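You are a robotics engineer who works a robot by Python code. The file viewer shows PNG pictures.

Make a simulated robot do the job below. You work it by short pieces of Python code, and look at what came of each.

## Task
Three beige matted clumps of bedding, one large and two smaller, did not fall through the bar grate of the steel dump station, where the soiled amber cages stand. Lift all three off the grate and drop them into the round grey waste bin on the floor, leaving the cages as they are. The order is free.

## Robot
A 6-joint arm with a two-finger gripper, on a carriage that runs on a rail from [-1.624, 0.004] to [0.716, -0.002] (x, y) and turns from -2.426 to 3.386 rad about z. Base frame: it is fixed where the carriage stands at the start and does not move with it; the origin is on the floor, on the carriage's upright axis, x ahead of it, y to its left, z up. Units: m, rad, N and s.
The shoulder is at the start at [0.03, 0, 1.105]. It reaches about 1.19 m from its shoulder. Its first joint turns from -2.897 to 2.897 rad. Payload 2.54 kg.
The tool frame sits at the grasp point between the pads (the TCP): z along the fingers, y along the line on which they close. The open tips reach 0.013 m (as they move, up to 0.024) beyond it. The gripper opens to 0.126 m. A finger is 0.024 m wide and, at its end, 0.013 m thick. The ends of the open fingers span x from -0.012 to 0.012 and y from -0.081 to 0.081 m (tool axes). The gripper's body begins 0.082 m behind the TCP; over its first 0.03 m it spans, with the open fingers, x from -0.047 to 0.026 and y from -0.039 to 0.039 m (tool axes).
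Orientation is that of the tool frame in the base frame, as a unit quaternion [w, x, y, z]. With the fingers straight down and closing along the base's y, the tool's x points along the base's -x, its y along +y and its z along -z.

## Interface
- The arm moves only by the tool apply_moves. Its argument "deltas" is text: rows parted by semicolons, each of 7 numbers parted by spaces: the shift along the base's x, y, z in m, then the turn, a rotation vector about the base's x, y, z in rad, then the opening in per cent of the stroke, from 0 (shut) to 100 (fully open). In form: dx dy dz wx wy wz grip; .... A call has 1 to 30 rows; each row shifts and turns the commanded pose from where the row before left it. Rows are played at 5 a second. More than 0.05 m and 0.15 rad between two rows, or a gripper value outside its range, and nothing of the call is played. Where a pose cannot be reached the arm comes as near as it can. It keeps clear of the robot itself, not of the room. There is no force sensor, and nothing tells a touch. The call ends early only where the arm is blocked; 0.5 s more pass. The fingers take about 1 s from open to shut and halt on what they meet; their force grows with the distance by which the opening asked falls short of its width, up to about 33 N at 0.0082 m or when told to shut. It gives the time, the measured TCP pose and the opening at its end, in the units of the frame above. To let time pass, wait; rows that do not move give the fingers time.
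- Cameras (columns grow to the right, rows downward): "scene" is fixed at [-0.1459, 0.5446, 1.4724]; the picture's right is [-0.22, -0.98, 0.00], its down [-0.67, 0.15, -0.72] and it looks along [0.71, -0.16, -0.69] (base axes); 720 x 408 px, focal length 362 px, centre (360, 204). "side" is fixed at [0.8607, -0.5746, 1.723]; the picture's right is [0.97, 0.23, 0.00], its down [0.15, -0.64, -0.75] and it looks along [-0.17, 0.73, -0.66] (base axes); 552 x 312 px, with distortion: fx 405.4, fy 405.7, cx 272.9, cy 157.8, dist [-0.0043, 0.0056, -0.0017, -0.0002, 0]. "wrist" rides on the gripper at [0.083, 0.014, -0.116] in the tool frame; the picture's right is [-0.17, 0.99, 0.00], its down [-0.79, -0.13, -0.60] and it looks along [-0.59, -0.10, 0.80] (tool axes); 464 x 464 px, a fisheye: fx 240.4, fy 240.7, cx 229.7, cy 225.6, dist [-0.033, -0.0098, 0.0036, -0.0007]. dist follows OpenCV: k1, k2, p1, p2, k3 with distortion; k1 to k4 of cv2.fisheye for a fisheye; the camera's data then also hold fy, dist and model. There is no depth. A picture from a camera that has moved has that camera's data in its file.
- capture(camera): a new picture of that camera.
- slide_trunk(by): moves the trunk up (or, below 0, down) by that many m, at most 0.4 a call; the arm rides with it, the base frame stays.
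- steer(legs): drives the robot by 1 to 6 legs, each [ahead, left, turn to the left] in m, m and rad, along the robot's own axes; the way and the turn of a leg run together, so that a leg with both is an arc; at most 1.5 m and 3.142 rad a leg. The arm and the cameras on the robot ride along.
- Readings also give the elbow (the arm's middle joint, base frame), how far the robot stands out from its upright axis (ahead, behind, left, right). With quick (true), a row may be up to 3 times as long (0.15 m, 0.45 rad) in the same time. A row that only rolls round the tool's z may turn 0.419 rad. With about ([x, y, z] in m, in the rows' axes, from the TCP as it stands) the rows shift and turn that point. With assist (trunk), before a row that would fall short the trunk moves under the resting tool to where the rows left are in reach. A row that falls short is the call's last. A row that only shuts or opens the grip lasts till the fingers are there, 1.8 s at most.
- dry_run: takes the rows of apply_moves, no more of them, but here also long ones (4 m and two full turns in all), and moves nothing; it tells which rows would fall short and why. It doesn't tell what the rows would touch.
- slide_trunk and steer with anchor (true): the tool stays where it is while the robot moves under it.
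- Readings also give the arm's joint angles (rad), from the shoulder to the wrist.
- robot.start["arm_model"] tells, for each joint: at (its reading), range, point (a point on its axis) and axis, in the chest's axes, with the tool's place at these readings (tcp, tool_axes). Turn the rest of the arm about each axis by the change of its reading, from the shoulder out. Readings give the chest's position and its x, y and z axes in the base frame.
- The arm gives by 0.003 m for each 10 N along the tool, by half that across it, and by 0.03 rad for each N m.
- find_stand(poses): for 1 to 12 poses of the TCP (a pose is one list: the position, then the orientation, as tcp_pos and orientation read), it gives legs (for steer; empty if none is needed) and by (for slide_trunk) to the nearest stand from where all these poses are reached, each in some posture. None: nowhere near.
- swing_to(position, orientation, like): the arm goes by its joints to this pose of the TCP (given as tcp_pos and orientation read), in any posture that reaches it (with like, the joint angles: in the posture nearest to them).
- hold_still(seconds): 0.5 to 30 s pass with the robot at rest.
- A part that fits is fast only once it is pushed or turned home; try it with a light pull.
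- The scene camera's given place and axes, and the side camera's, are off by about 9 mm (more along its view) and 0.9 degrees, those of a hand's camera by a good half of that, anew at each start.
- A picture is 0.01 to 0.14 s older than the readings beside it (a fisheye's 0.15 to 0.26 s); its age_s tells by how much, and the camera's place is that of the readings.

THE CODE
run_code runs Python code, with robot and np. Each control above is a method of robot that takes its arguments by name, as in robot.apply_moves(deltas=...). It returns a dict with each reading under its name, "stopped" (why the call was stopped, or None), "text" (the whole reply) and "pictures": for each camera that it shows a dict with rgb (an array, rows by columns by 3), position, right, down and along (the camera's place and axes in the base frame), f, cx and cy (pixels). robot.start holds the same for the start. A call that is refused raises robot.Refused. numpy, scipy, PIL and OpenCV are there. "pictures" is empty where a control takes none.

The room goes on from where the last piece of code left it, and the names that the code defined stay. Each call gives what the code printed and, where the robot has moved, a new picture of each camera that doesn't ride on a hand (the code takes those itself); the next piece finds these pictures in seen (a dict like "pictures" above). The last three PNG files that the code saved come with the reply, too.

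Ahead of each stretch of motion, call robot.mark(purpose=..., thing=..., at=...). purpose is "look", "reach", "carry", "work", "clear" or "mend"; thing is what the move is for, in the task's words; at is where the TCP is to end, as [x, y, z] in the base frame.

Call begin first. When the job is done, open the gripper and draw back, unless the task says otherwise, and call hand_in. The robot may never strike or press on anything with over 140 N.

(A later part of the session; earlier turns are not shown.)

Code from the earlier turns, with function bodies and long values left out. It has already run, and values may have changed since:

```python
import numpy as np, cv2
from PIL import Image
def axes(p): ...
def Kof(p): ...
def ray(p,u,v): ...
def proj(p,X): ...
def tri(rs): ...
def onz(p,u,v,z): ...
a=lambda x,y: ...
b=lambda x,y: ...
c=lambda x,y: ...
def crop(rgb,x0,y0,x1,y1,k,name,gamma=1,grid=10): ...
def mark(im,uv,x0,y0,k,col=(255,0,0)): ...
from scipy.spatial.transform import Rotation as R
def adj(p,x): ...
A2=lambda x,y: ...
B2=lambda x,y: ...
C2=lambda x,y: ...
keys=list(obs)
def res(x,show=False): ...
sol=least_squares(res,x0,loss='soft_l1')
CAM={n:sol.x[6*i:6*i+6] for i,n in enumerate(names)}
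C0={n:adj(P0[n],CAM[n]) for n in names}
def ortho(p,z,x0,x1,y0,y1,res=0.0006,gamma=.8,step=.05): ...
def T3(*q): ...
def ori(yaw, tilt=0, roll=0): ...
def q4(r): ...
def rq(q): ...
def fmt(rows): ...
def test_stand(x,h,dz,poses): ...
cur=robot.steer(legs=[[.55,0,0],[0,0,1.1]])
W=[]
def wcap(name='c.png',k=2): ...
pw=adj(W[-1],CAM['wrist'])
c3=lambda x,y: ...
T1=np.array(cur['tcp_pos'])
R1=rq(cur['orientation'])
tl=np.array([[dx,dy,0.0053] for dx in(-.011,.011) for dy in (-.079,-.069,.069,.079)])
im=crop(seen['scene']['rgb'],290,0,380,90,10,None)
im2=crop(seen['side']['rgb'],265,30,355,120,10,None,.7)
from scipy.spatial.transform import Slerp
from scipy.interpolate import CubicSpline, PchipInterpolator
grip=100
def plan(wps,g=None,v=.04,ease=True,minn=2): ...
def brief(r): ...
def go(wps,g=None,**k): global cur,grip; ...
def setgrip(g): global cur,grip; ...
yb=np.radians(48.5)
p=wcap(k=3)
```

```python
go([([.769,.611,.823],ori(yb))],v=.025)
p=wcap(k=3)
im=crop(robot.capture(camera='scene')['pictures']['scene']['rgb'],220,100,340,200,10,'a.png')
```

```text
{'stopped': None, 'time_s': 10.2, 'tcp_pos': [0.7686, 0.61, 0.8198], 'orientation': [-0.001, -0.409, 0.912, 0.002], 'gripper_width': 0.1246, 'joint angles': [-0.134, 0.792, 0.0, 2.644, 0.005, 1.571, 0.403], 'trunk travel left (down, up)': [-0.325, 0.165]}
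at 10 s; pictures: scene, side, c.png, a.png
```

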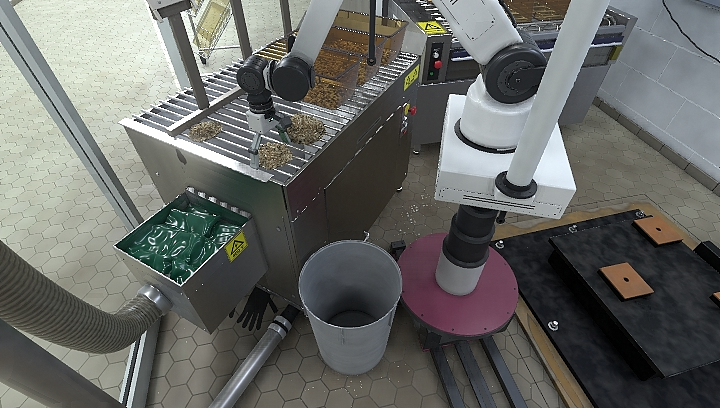

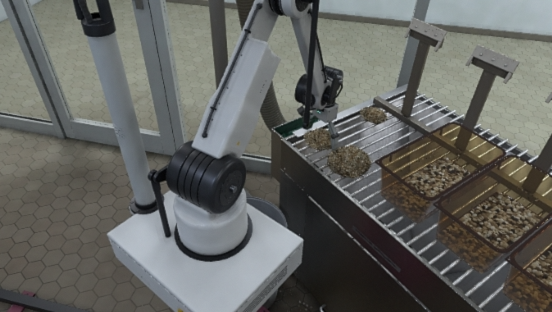

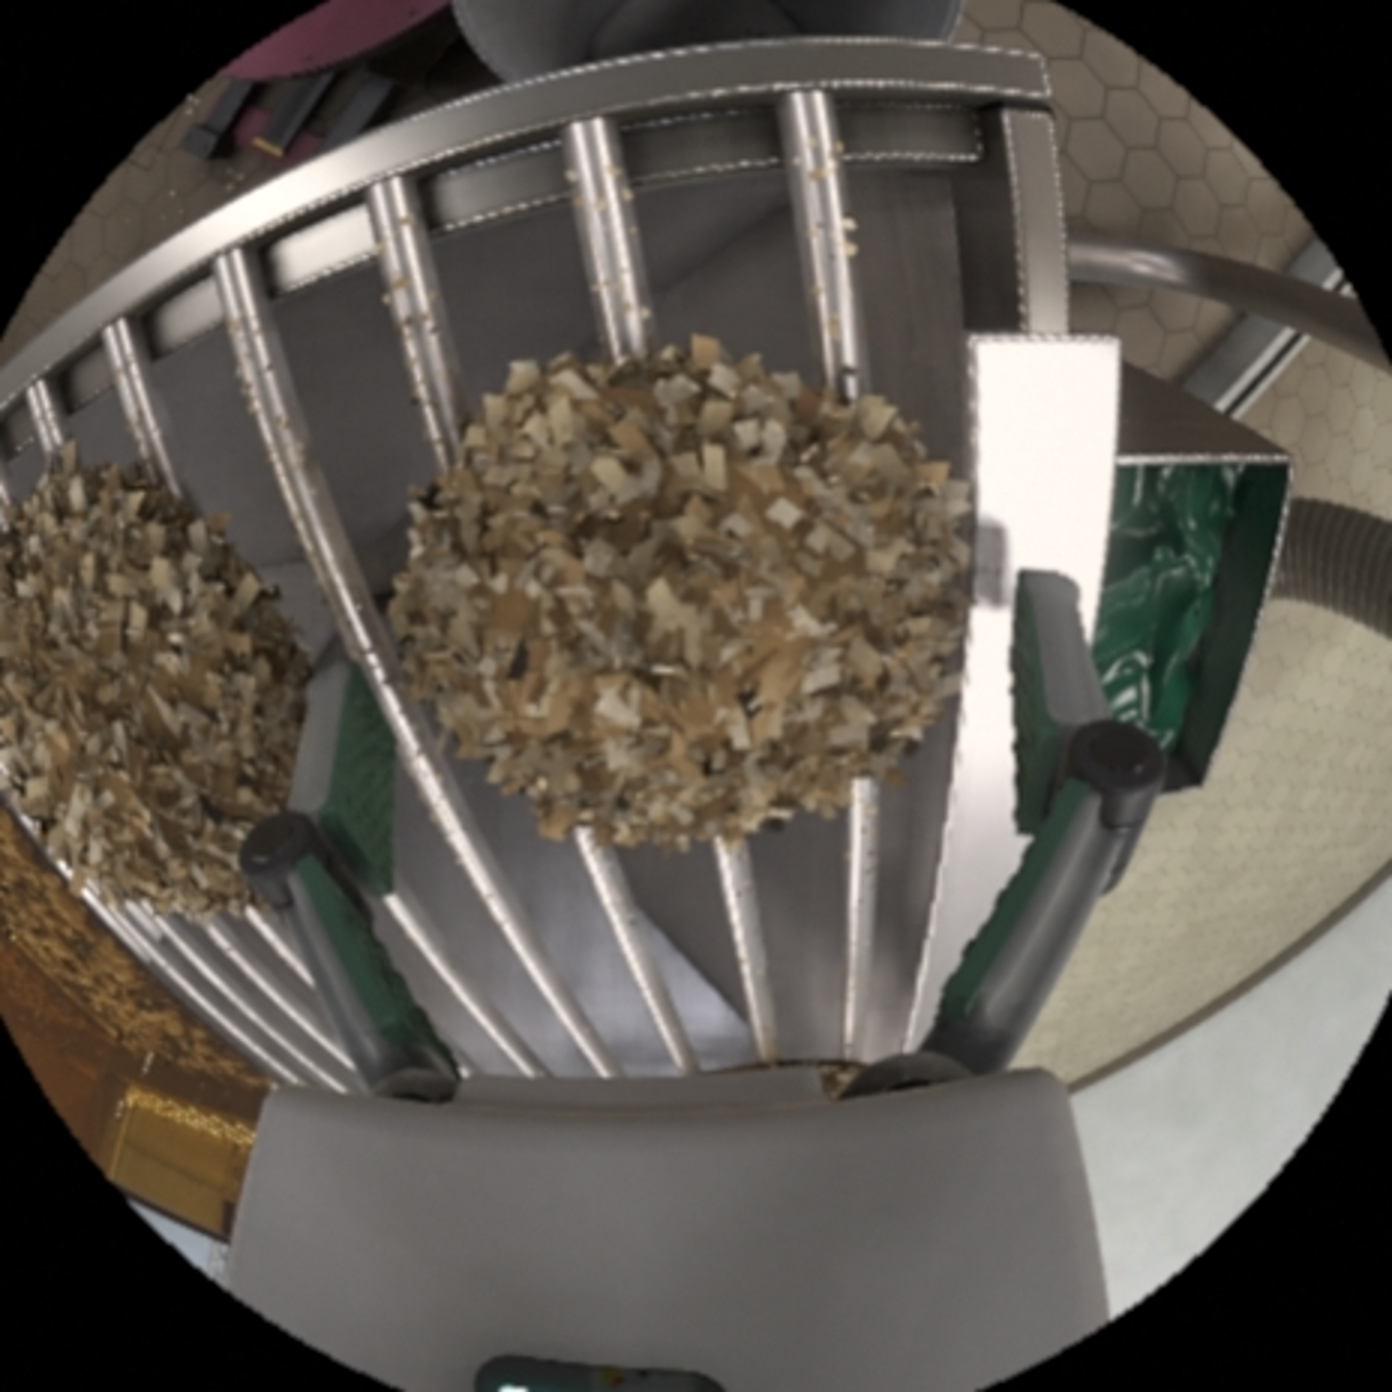

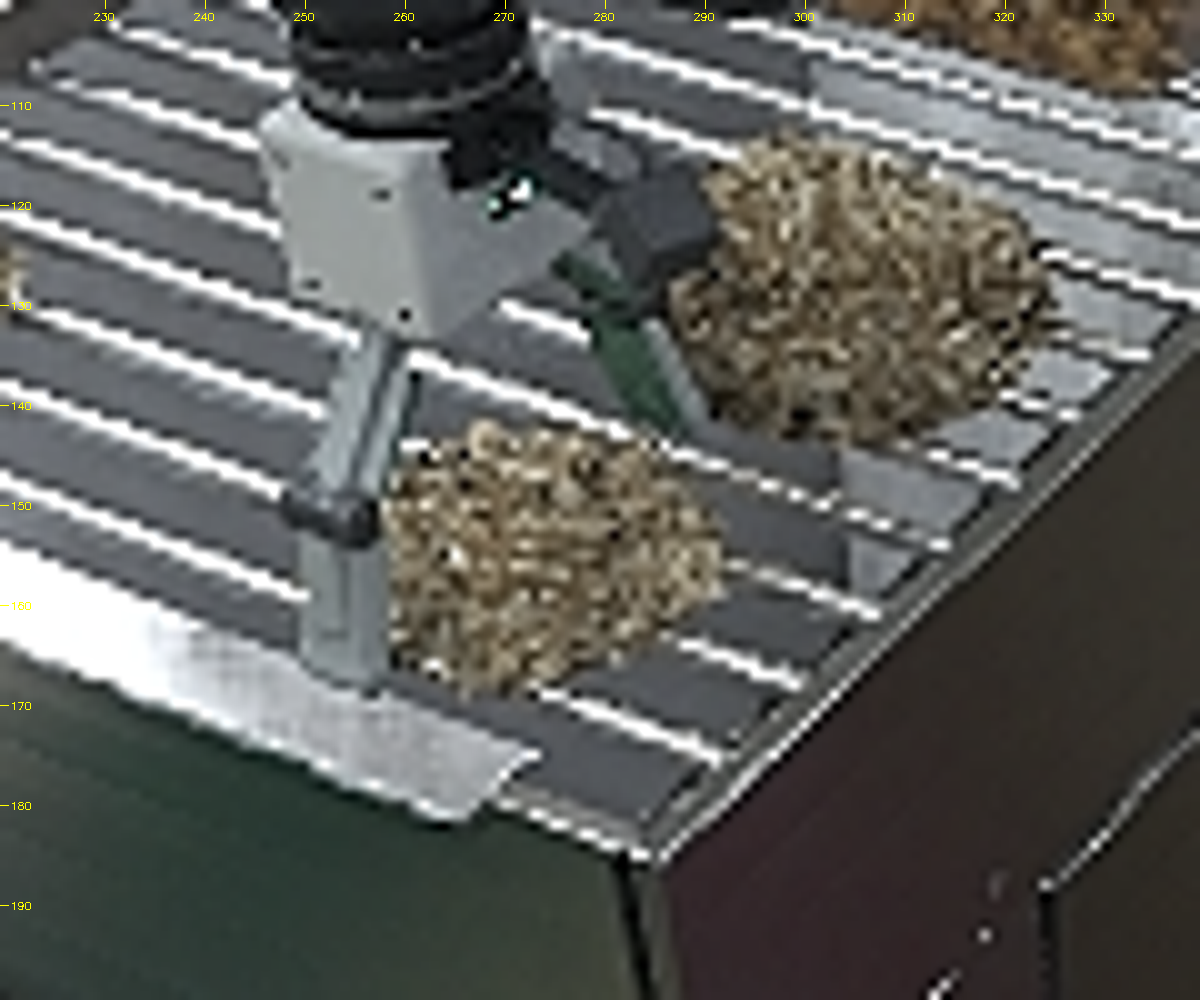

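```python
Wc=[adj(p,CAM['wrist']) for p in W]
for k,us in dict(corner=[(970,484),(927,96),(1045,55)],lipc=[(962,564),(986,281),(1119,339)],lip2=[(920,558),(874,282),(969,335)],bar1=[(898,486),(767,130),(806,92)],bar2=[(841,477),(630,149),(586,120)]).items():
    print(k,tri([ray(p,*c3(*u)) for p,u in zip(Wc,us)]))
setgrip(76)
p=wcap(k=3)
```

```text
corner (array([0.6285, 0.5825, 0.8048]), [0.0015, 0.0016, 0.0004])
lipc (array([0.6587, 0.6345, 0.8032]), [0.0015, 0.0016, 0.0003])
lip2 (array([0.6838, 0.611 , 0.8055]), [0.0005, 0.0008, 0.0007])
bar1 (array([0.6704, 0.5591, 0.8024]), [0.0027, 0.0022, 0.0005])
bar2 (array([0.6986, 0.534 , 0.8003]), [0.0031, 0.0022, 0.001])
{'stopped': None, 'time_s': 11.1, 'tcp_pos': [0.7686, 0.61, 0.8196], 'orientation': [-0.001, -0.409, 0.912, 0.002], 'gripper_width': 0.0925, 'joint angles': [-0.134, 0.792, 0.0, 2.644, 0.005, 1.571, 0.403], 'trunk travel left (down, up)': [-0.325, 0.165]}
at 11 s; pictures: scene, side, c.png
```

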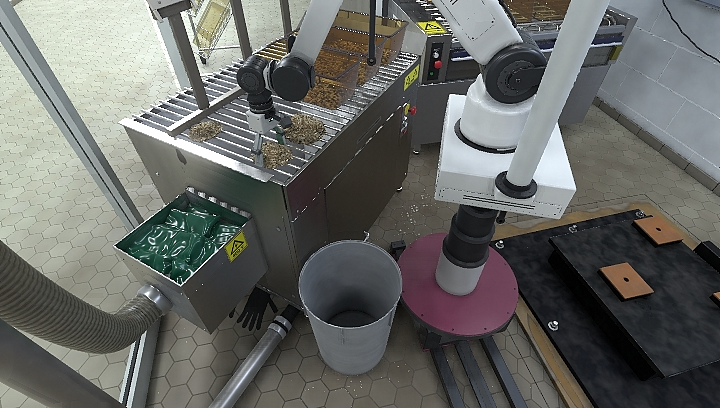

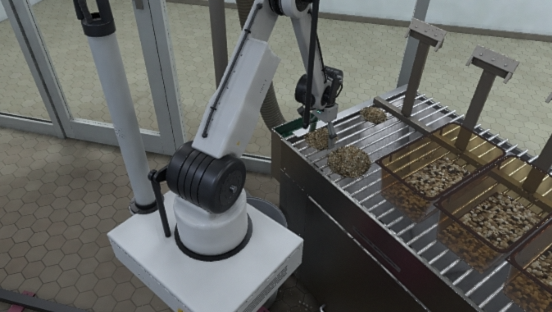

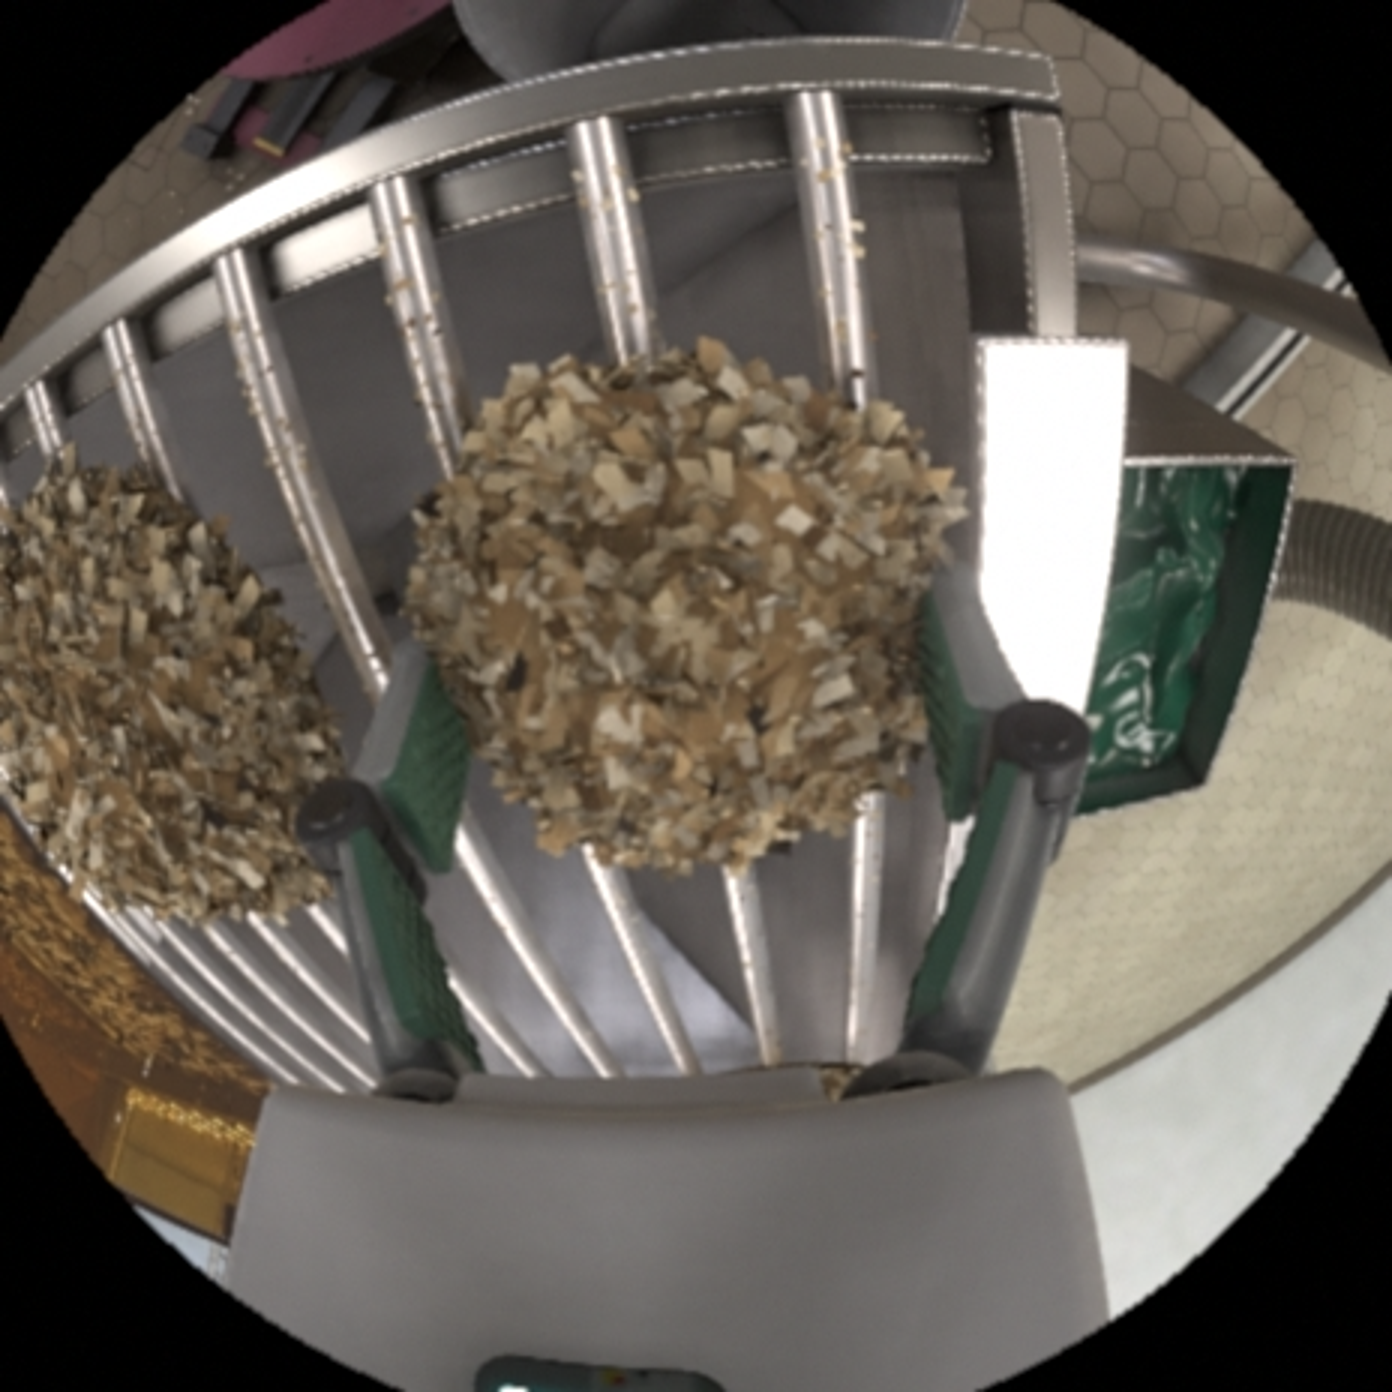

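```python
cur=robot.apply_moves(deltas='0 0 0.002 0 0 0 60; 0 0 0 0 0 0 42');grip=42;brief(cur)
p=wcap(k=3)
im=crop(robot.capture(camera='scene')['pictures']['scene']['rgb'],220,100,340,200,10,'a.png')
```

```text
{'stopped': None, 'time_s': 12.4, 'tcp_pos': [0.768, 0.6108, 0.8235], 'orientation': [-0.001, -0.409, 0.912, 0.001], 'gripper_width': 0.0504, 'joint angles': [-0.136, 0.787, 0.0, 2.637, 0.003, 1.571, 0.407], 'trunk travel left (down, up)': [-0.325, 0.165]}
at 12 s; pictures: scene, side, c.png, a.png
```

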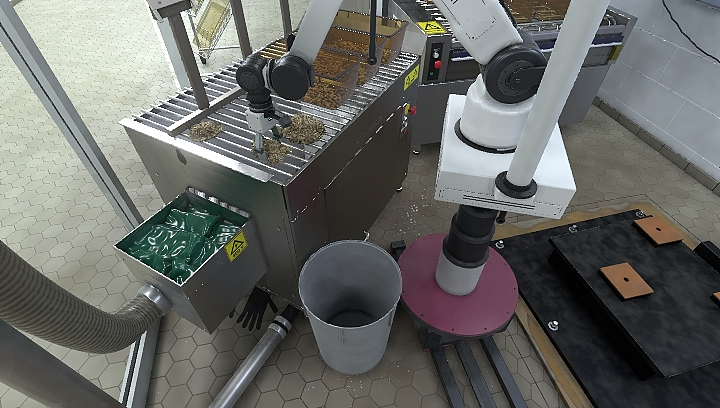

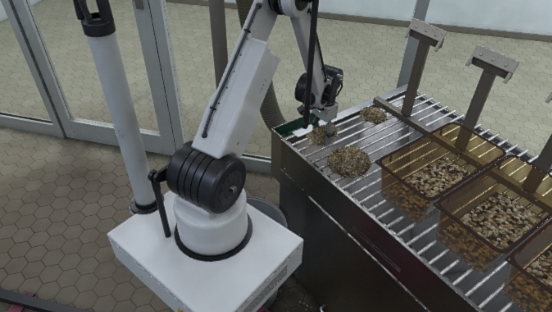

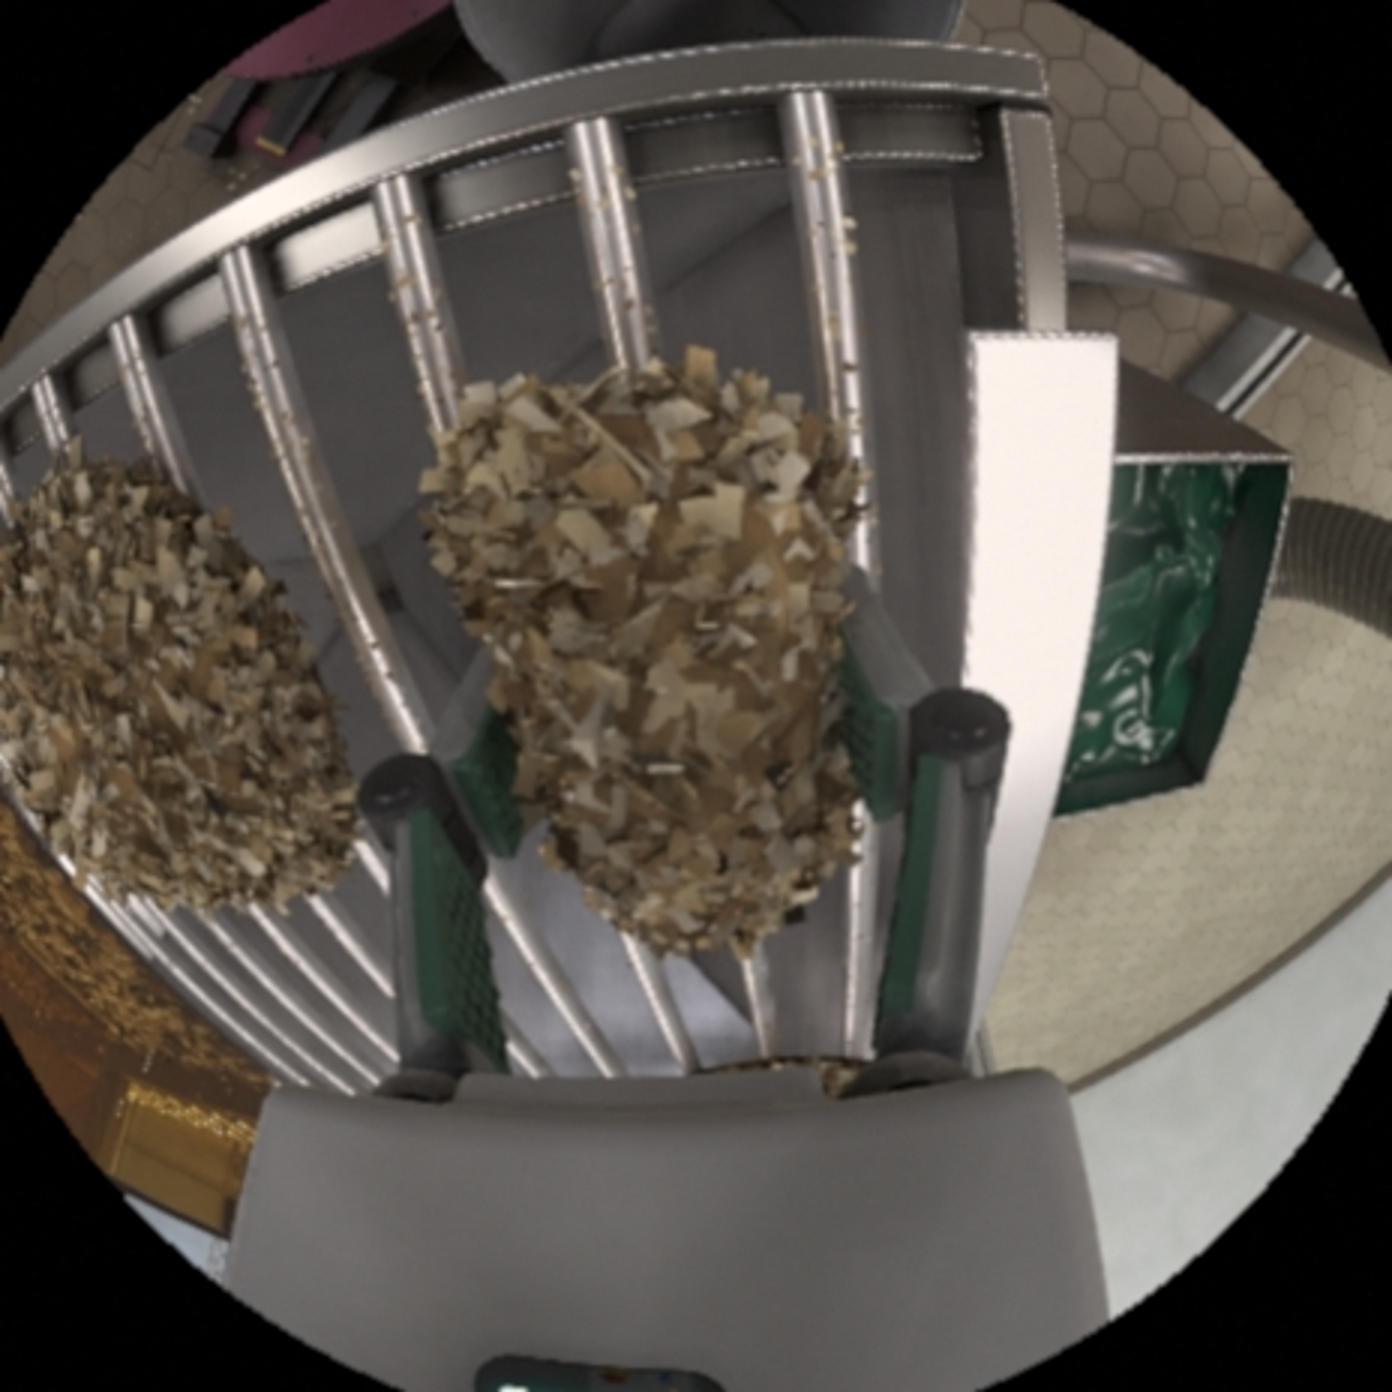

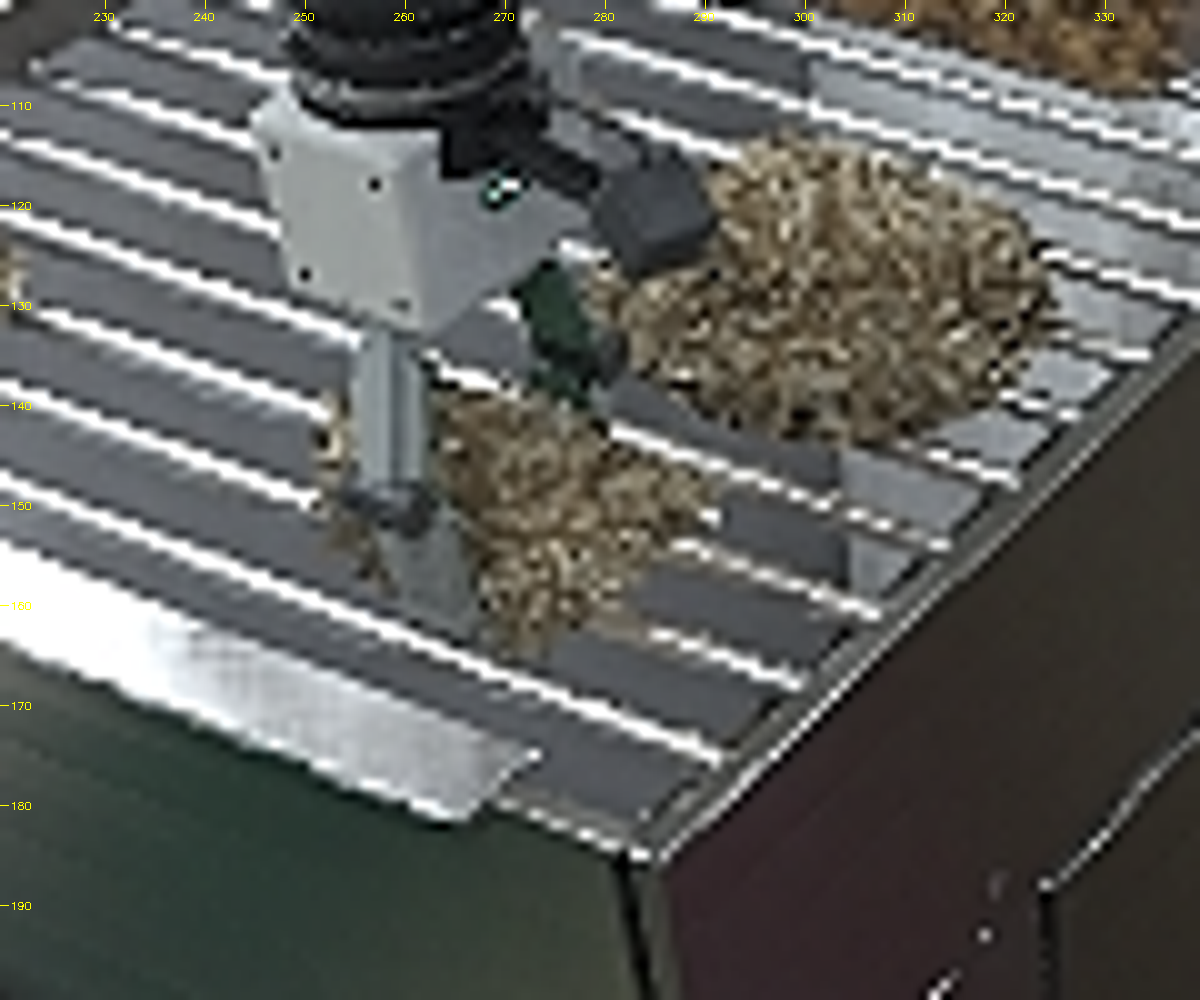

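```python
robot.mark(purpose='carry',thing='nearer smaller clump of bedding, to the grey waste bin',at=[.524,.43,.58])
go([([.765,.607,.895],ori(yb))],v=.025)
p=wcap(k=2)
im=crop(robot.capture(camera='scene')['pictures']['scene']['rgb'],220,80,340,200,8,'a.png')
```

```text
{'stopped': None, 'time_s': 13.9, 'tcp_pos': [0.7652, 0.6088, 0.8961], 'orientation': [-0.001, -0.409, 0.912, 0.001], 'gripper_width': 0.0504, 'joint angles': [-0.14, 0.639, 0.0, 2.506, 0.005, 1.571, 0.408], 'trunk travel left (down, up)': [-0.325, 0.165]}
at 14 s; pictures: scene, side, c.png, a.png
```

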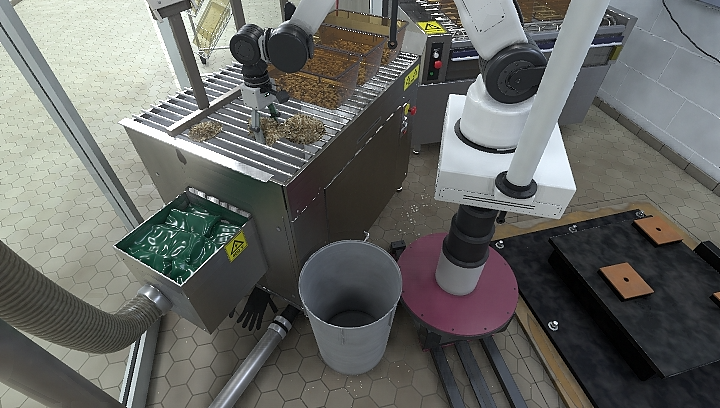

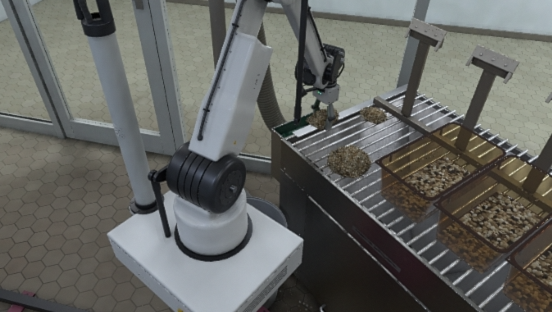

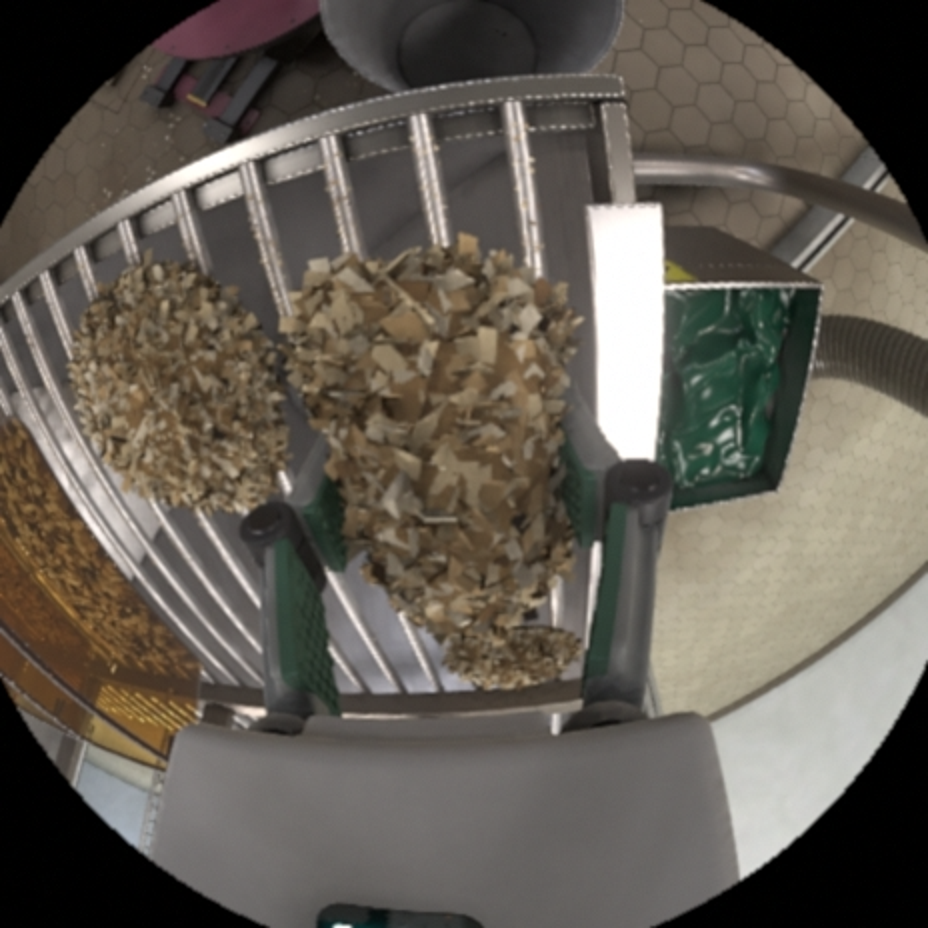

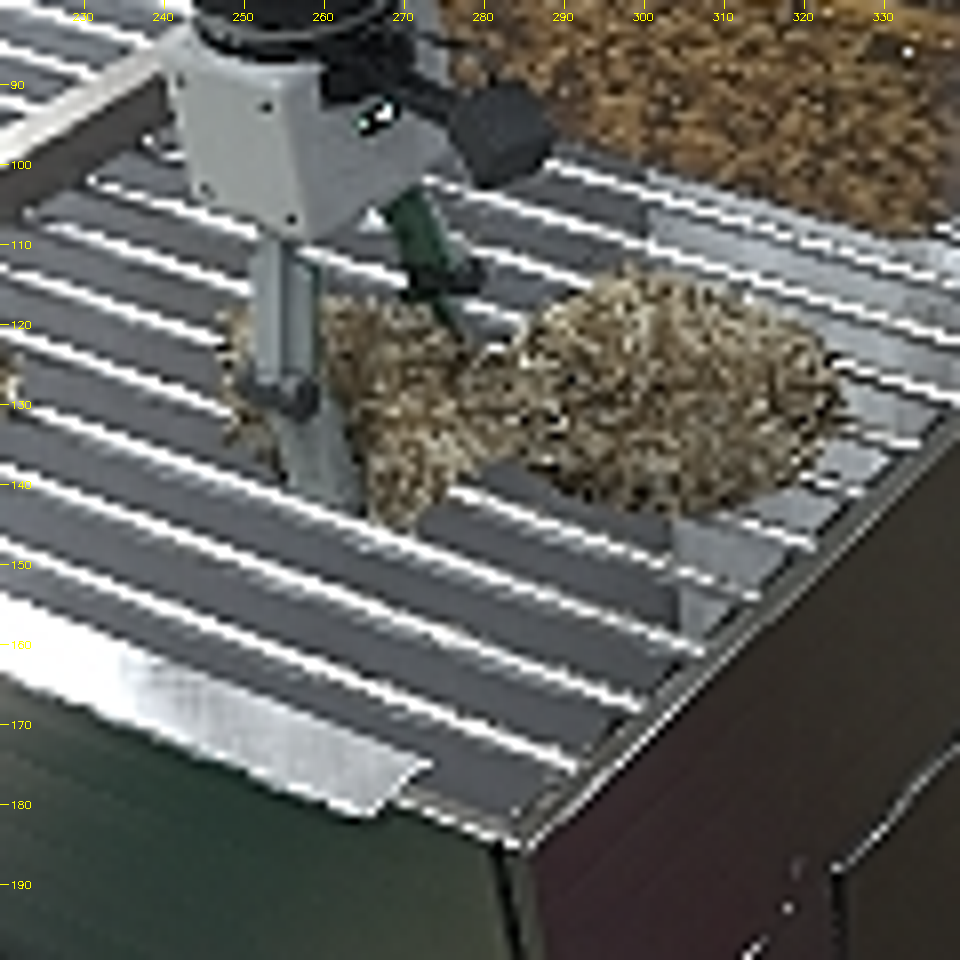

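```python
BIN=np.array([.524,.43])
ok=go([([*BIN,.885],ori(yb))],v=.04)
if ok:
    cur=robot.slide_trunk(by=-.315);brief(cur)
p=wcap(k=2)
th=np.linspace(0,2*np.pi,24,endpoint=False);circ=np.c_[.524+.17*np.cos(th),.427+.17*np.sin(th),np.full(24,.4505)]
im=crop(p['rgb'],0,0,464,464,2,None,.8,0);mark(im,proj(adj(p,CAM['wrist']),circ),0,0,2);Image.fromarray(im).save('c.png')
```

```text
{'stopped': None, 'time_s': 16.4, 'tcp_pos': [0.5227, 0.4275, 0.8834], 'orientation': [0.0, -0.414, 0.91, -0.001], 'gripper_width': 0.0504, 'joint angles': [-0.586, 0.421, 0.0, 2.836, 0.0, 1.573, 0.846], 'trunk travel left (down, up)': [-0.325, 0.165]}
{'stopped': None, 'time_s': 20.8, 'tcp_pos': [0.5228, 0.4285, 0.5693], 'orientation': [-0.001, -0.414, 0.91, -0.002], 'gripper_width': 0.0504, 'joint angles': [-0.585, 0.421, 0.0, 2.834, 0.002, 1.574, 0.845], 'trunk travel left (down, up)': [-0.01, 0.48]}
at 21 s; pictures: scene, side, c.png
```

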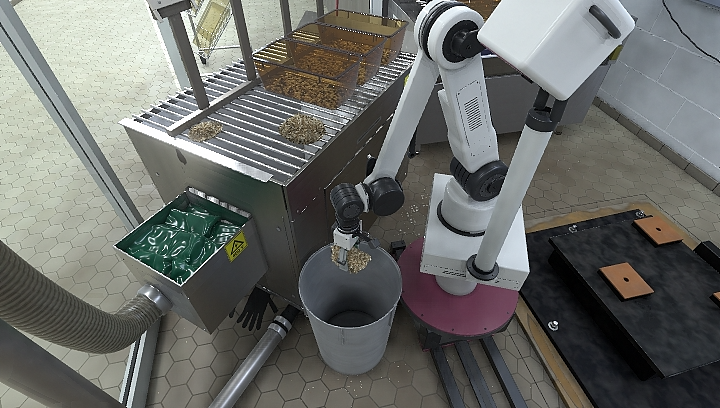

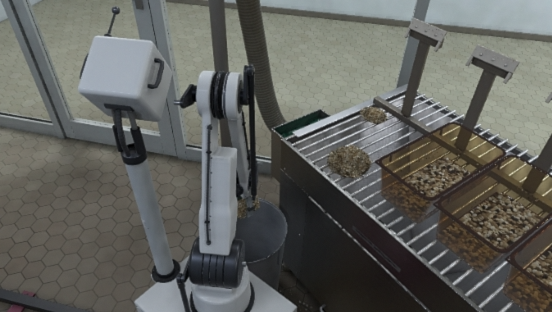

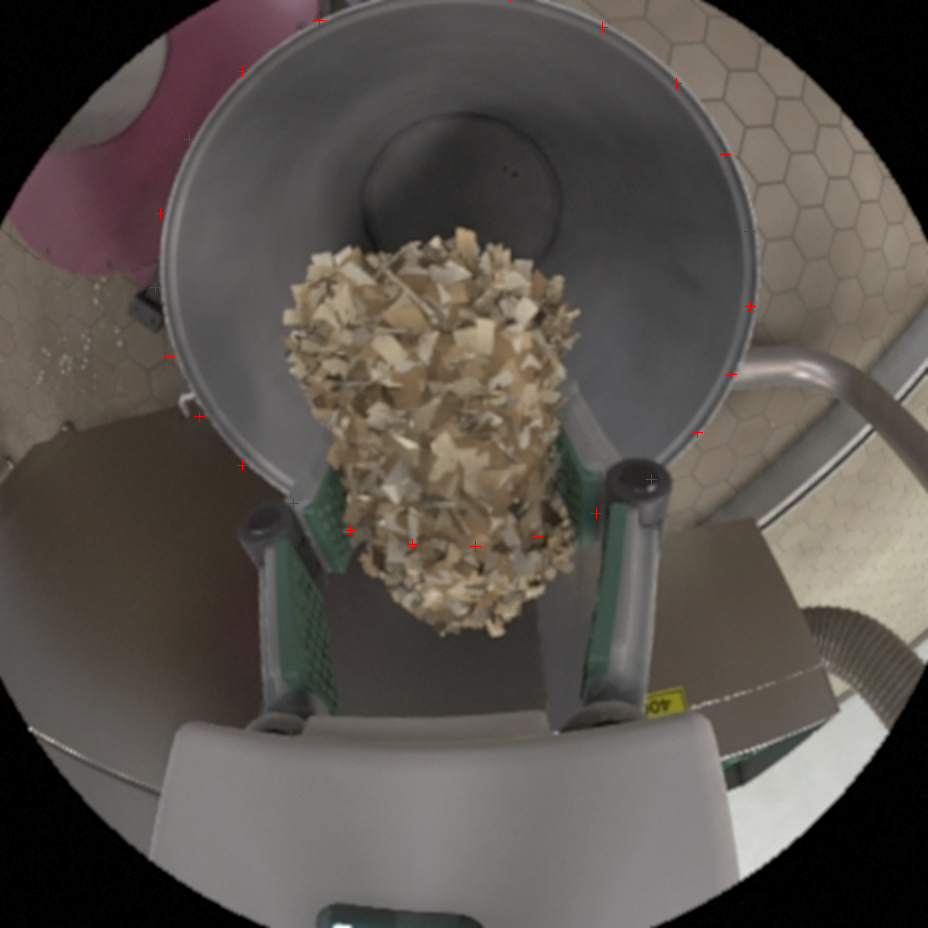

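```python
robot.mark(purpose='clear',thing='nearer smaller clump of bedding, let go into the grey waste bin',at=[.523,.429,.57])
setgrip(100)
p=wcap(k=2)
```

```text
{'stopped': None, 'time_s': 21.7, 'tcp_pos': [0.5228, 0.4284, 0.5694], 'orientation': [-0.001, -0.414, 0.91, -0.001], 'gripper_width': 0.1249, 'joint angles': [-0.585, 0.421, 0.0, 2.836, 0.002, 1.574, 0.845], 'trunk travel left (down, up)': [-0.01, 0.48]}
at 23 s; pictures: scene, side, c.png
```

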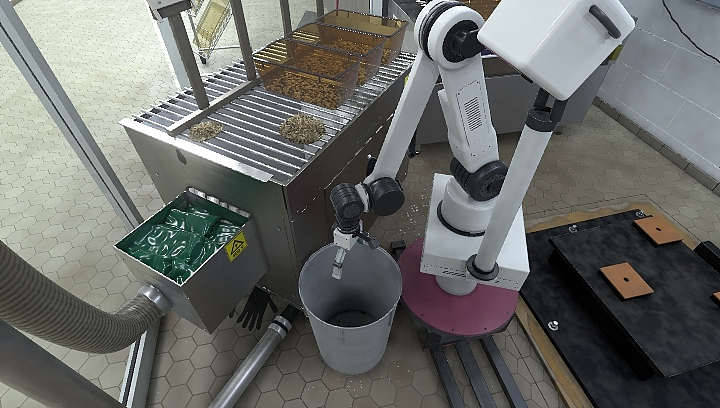

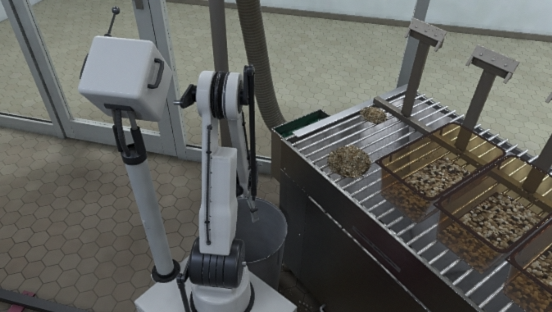

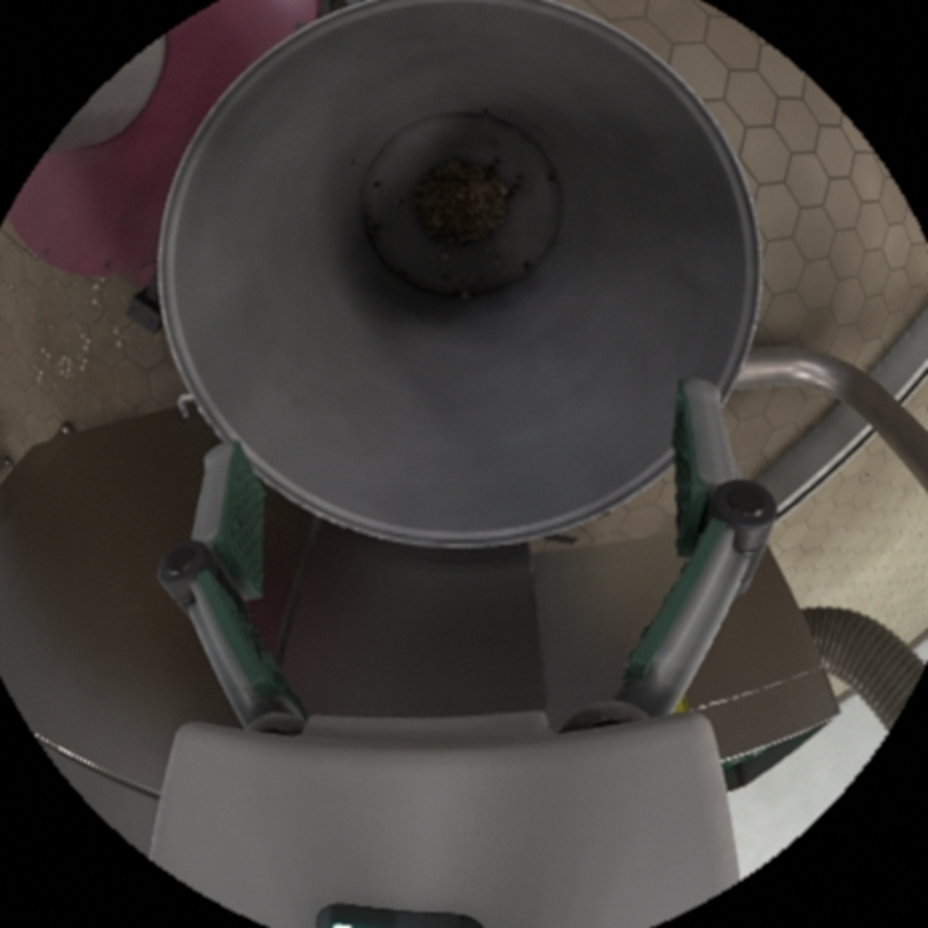

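```python
robot.mark(purpose='reach',thing='large clump of bedding',at=[.884,.508,.822])
go([([.555,.43,.79],ori(yb)),([.69,.458,.915],ori(yb)),([.884,.508,.915],ori(yb))],v=.045)
p=wcap(k=3)
Image.fromarray(ortho(adj(p,CAM['wrist']),.803,.72,1.1,.35,.9,res=.0005)).save('a.png')
```

```text
{'stopped': None, 'time_s': 27.5, 'tcp_pos': [0.8839, 0.5091, 0.9159], 'orientation': [-0.001, -0.411, 0.912, 0.001], 'gripper_width': 0.1249, 'joint angles': [0.115, 0.155, 0.0, 1.768, 0.002, 1.571, 0.154], 'trunk travel left (down, up)': [-0.01, 0.48]}
at 28 s; pictures: scene, side, c.png, a.png
```

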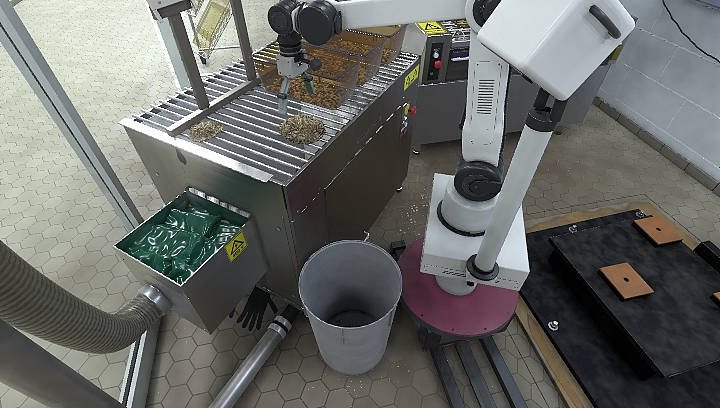

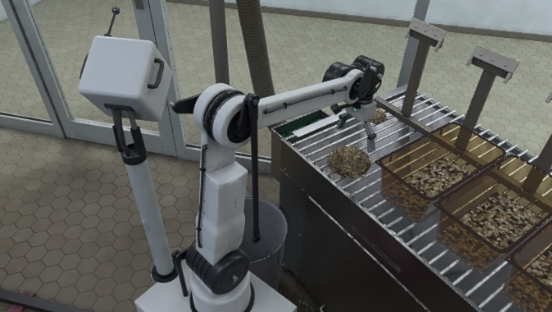

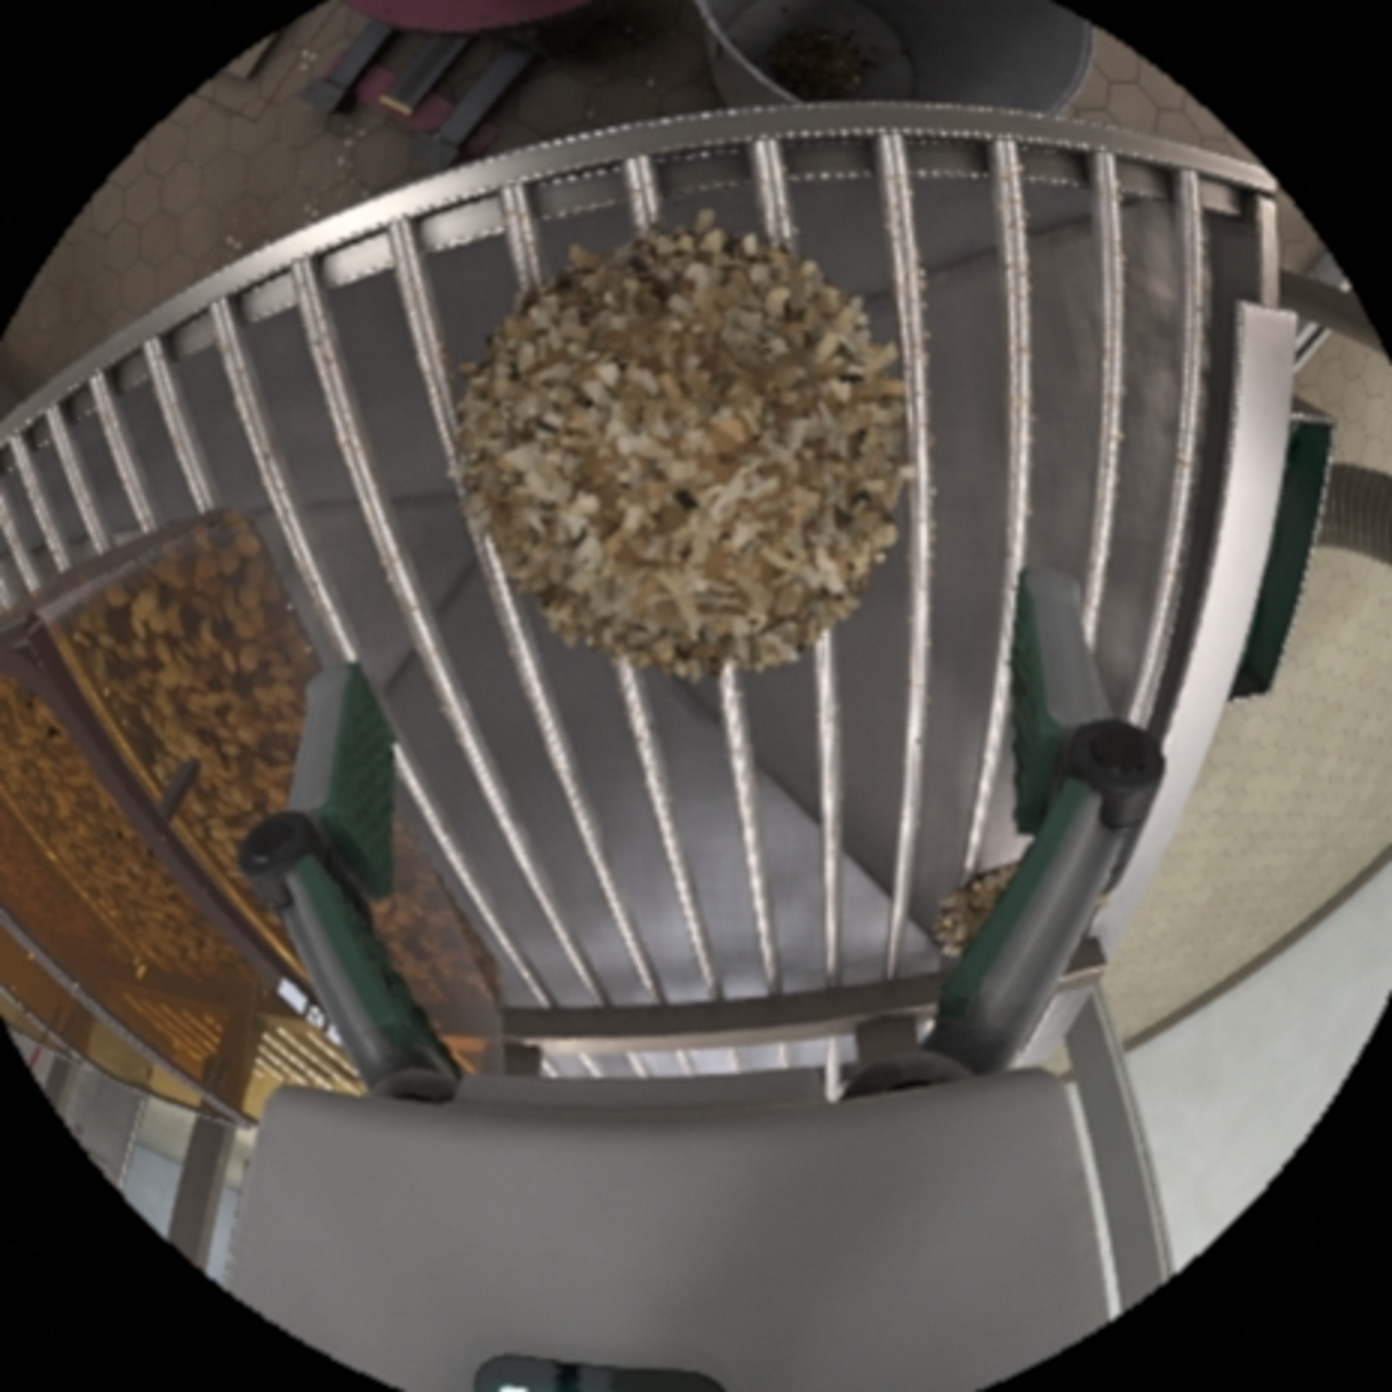

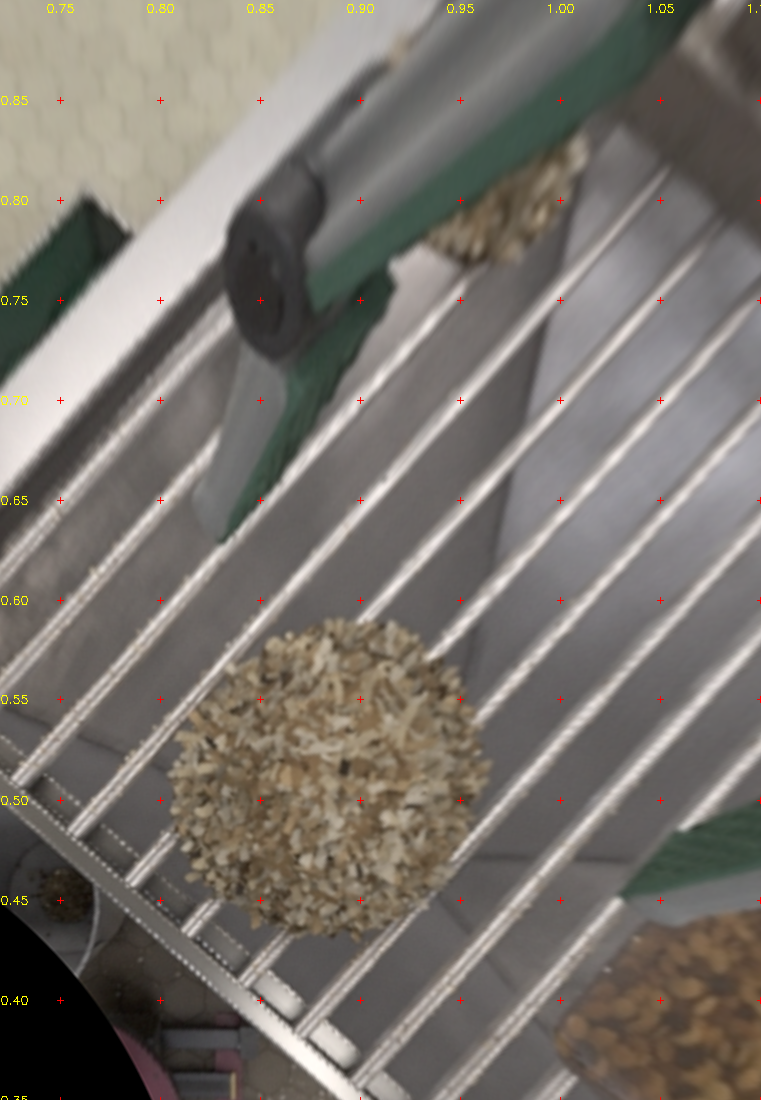

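```python
go([([.8825,.5085,.826],ori(yb))],v=.018)
p=wcap(k=3)
im=crop(robot.capture(camera='scene')['pictures']['scene']['rgb'],250,70,370,170,10,'a.png')
```

```text
{'stopped': None, 'time_s': 32.4, 'tcp_pos': [0.8827, 0.5103, 0.8246], 'orientation': [0.001, -0.409, 0.912, 0.0], 'gripper_width': 0.1243, 'joint angles': [0.112, 0.211, 0.0, 1.988, 0.0, 1.569, 0.157], 'trunk travel left (down, up)': [-0.01, 0.48]}
at 32 s; pictures: scene, side, c.png, a.png
```

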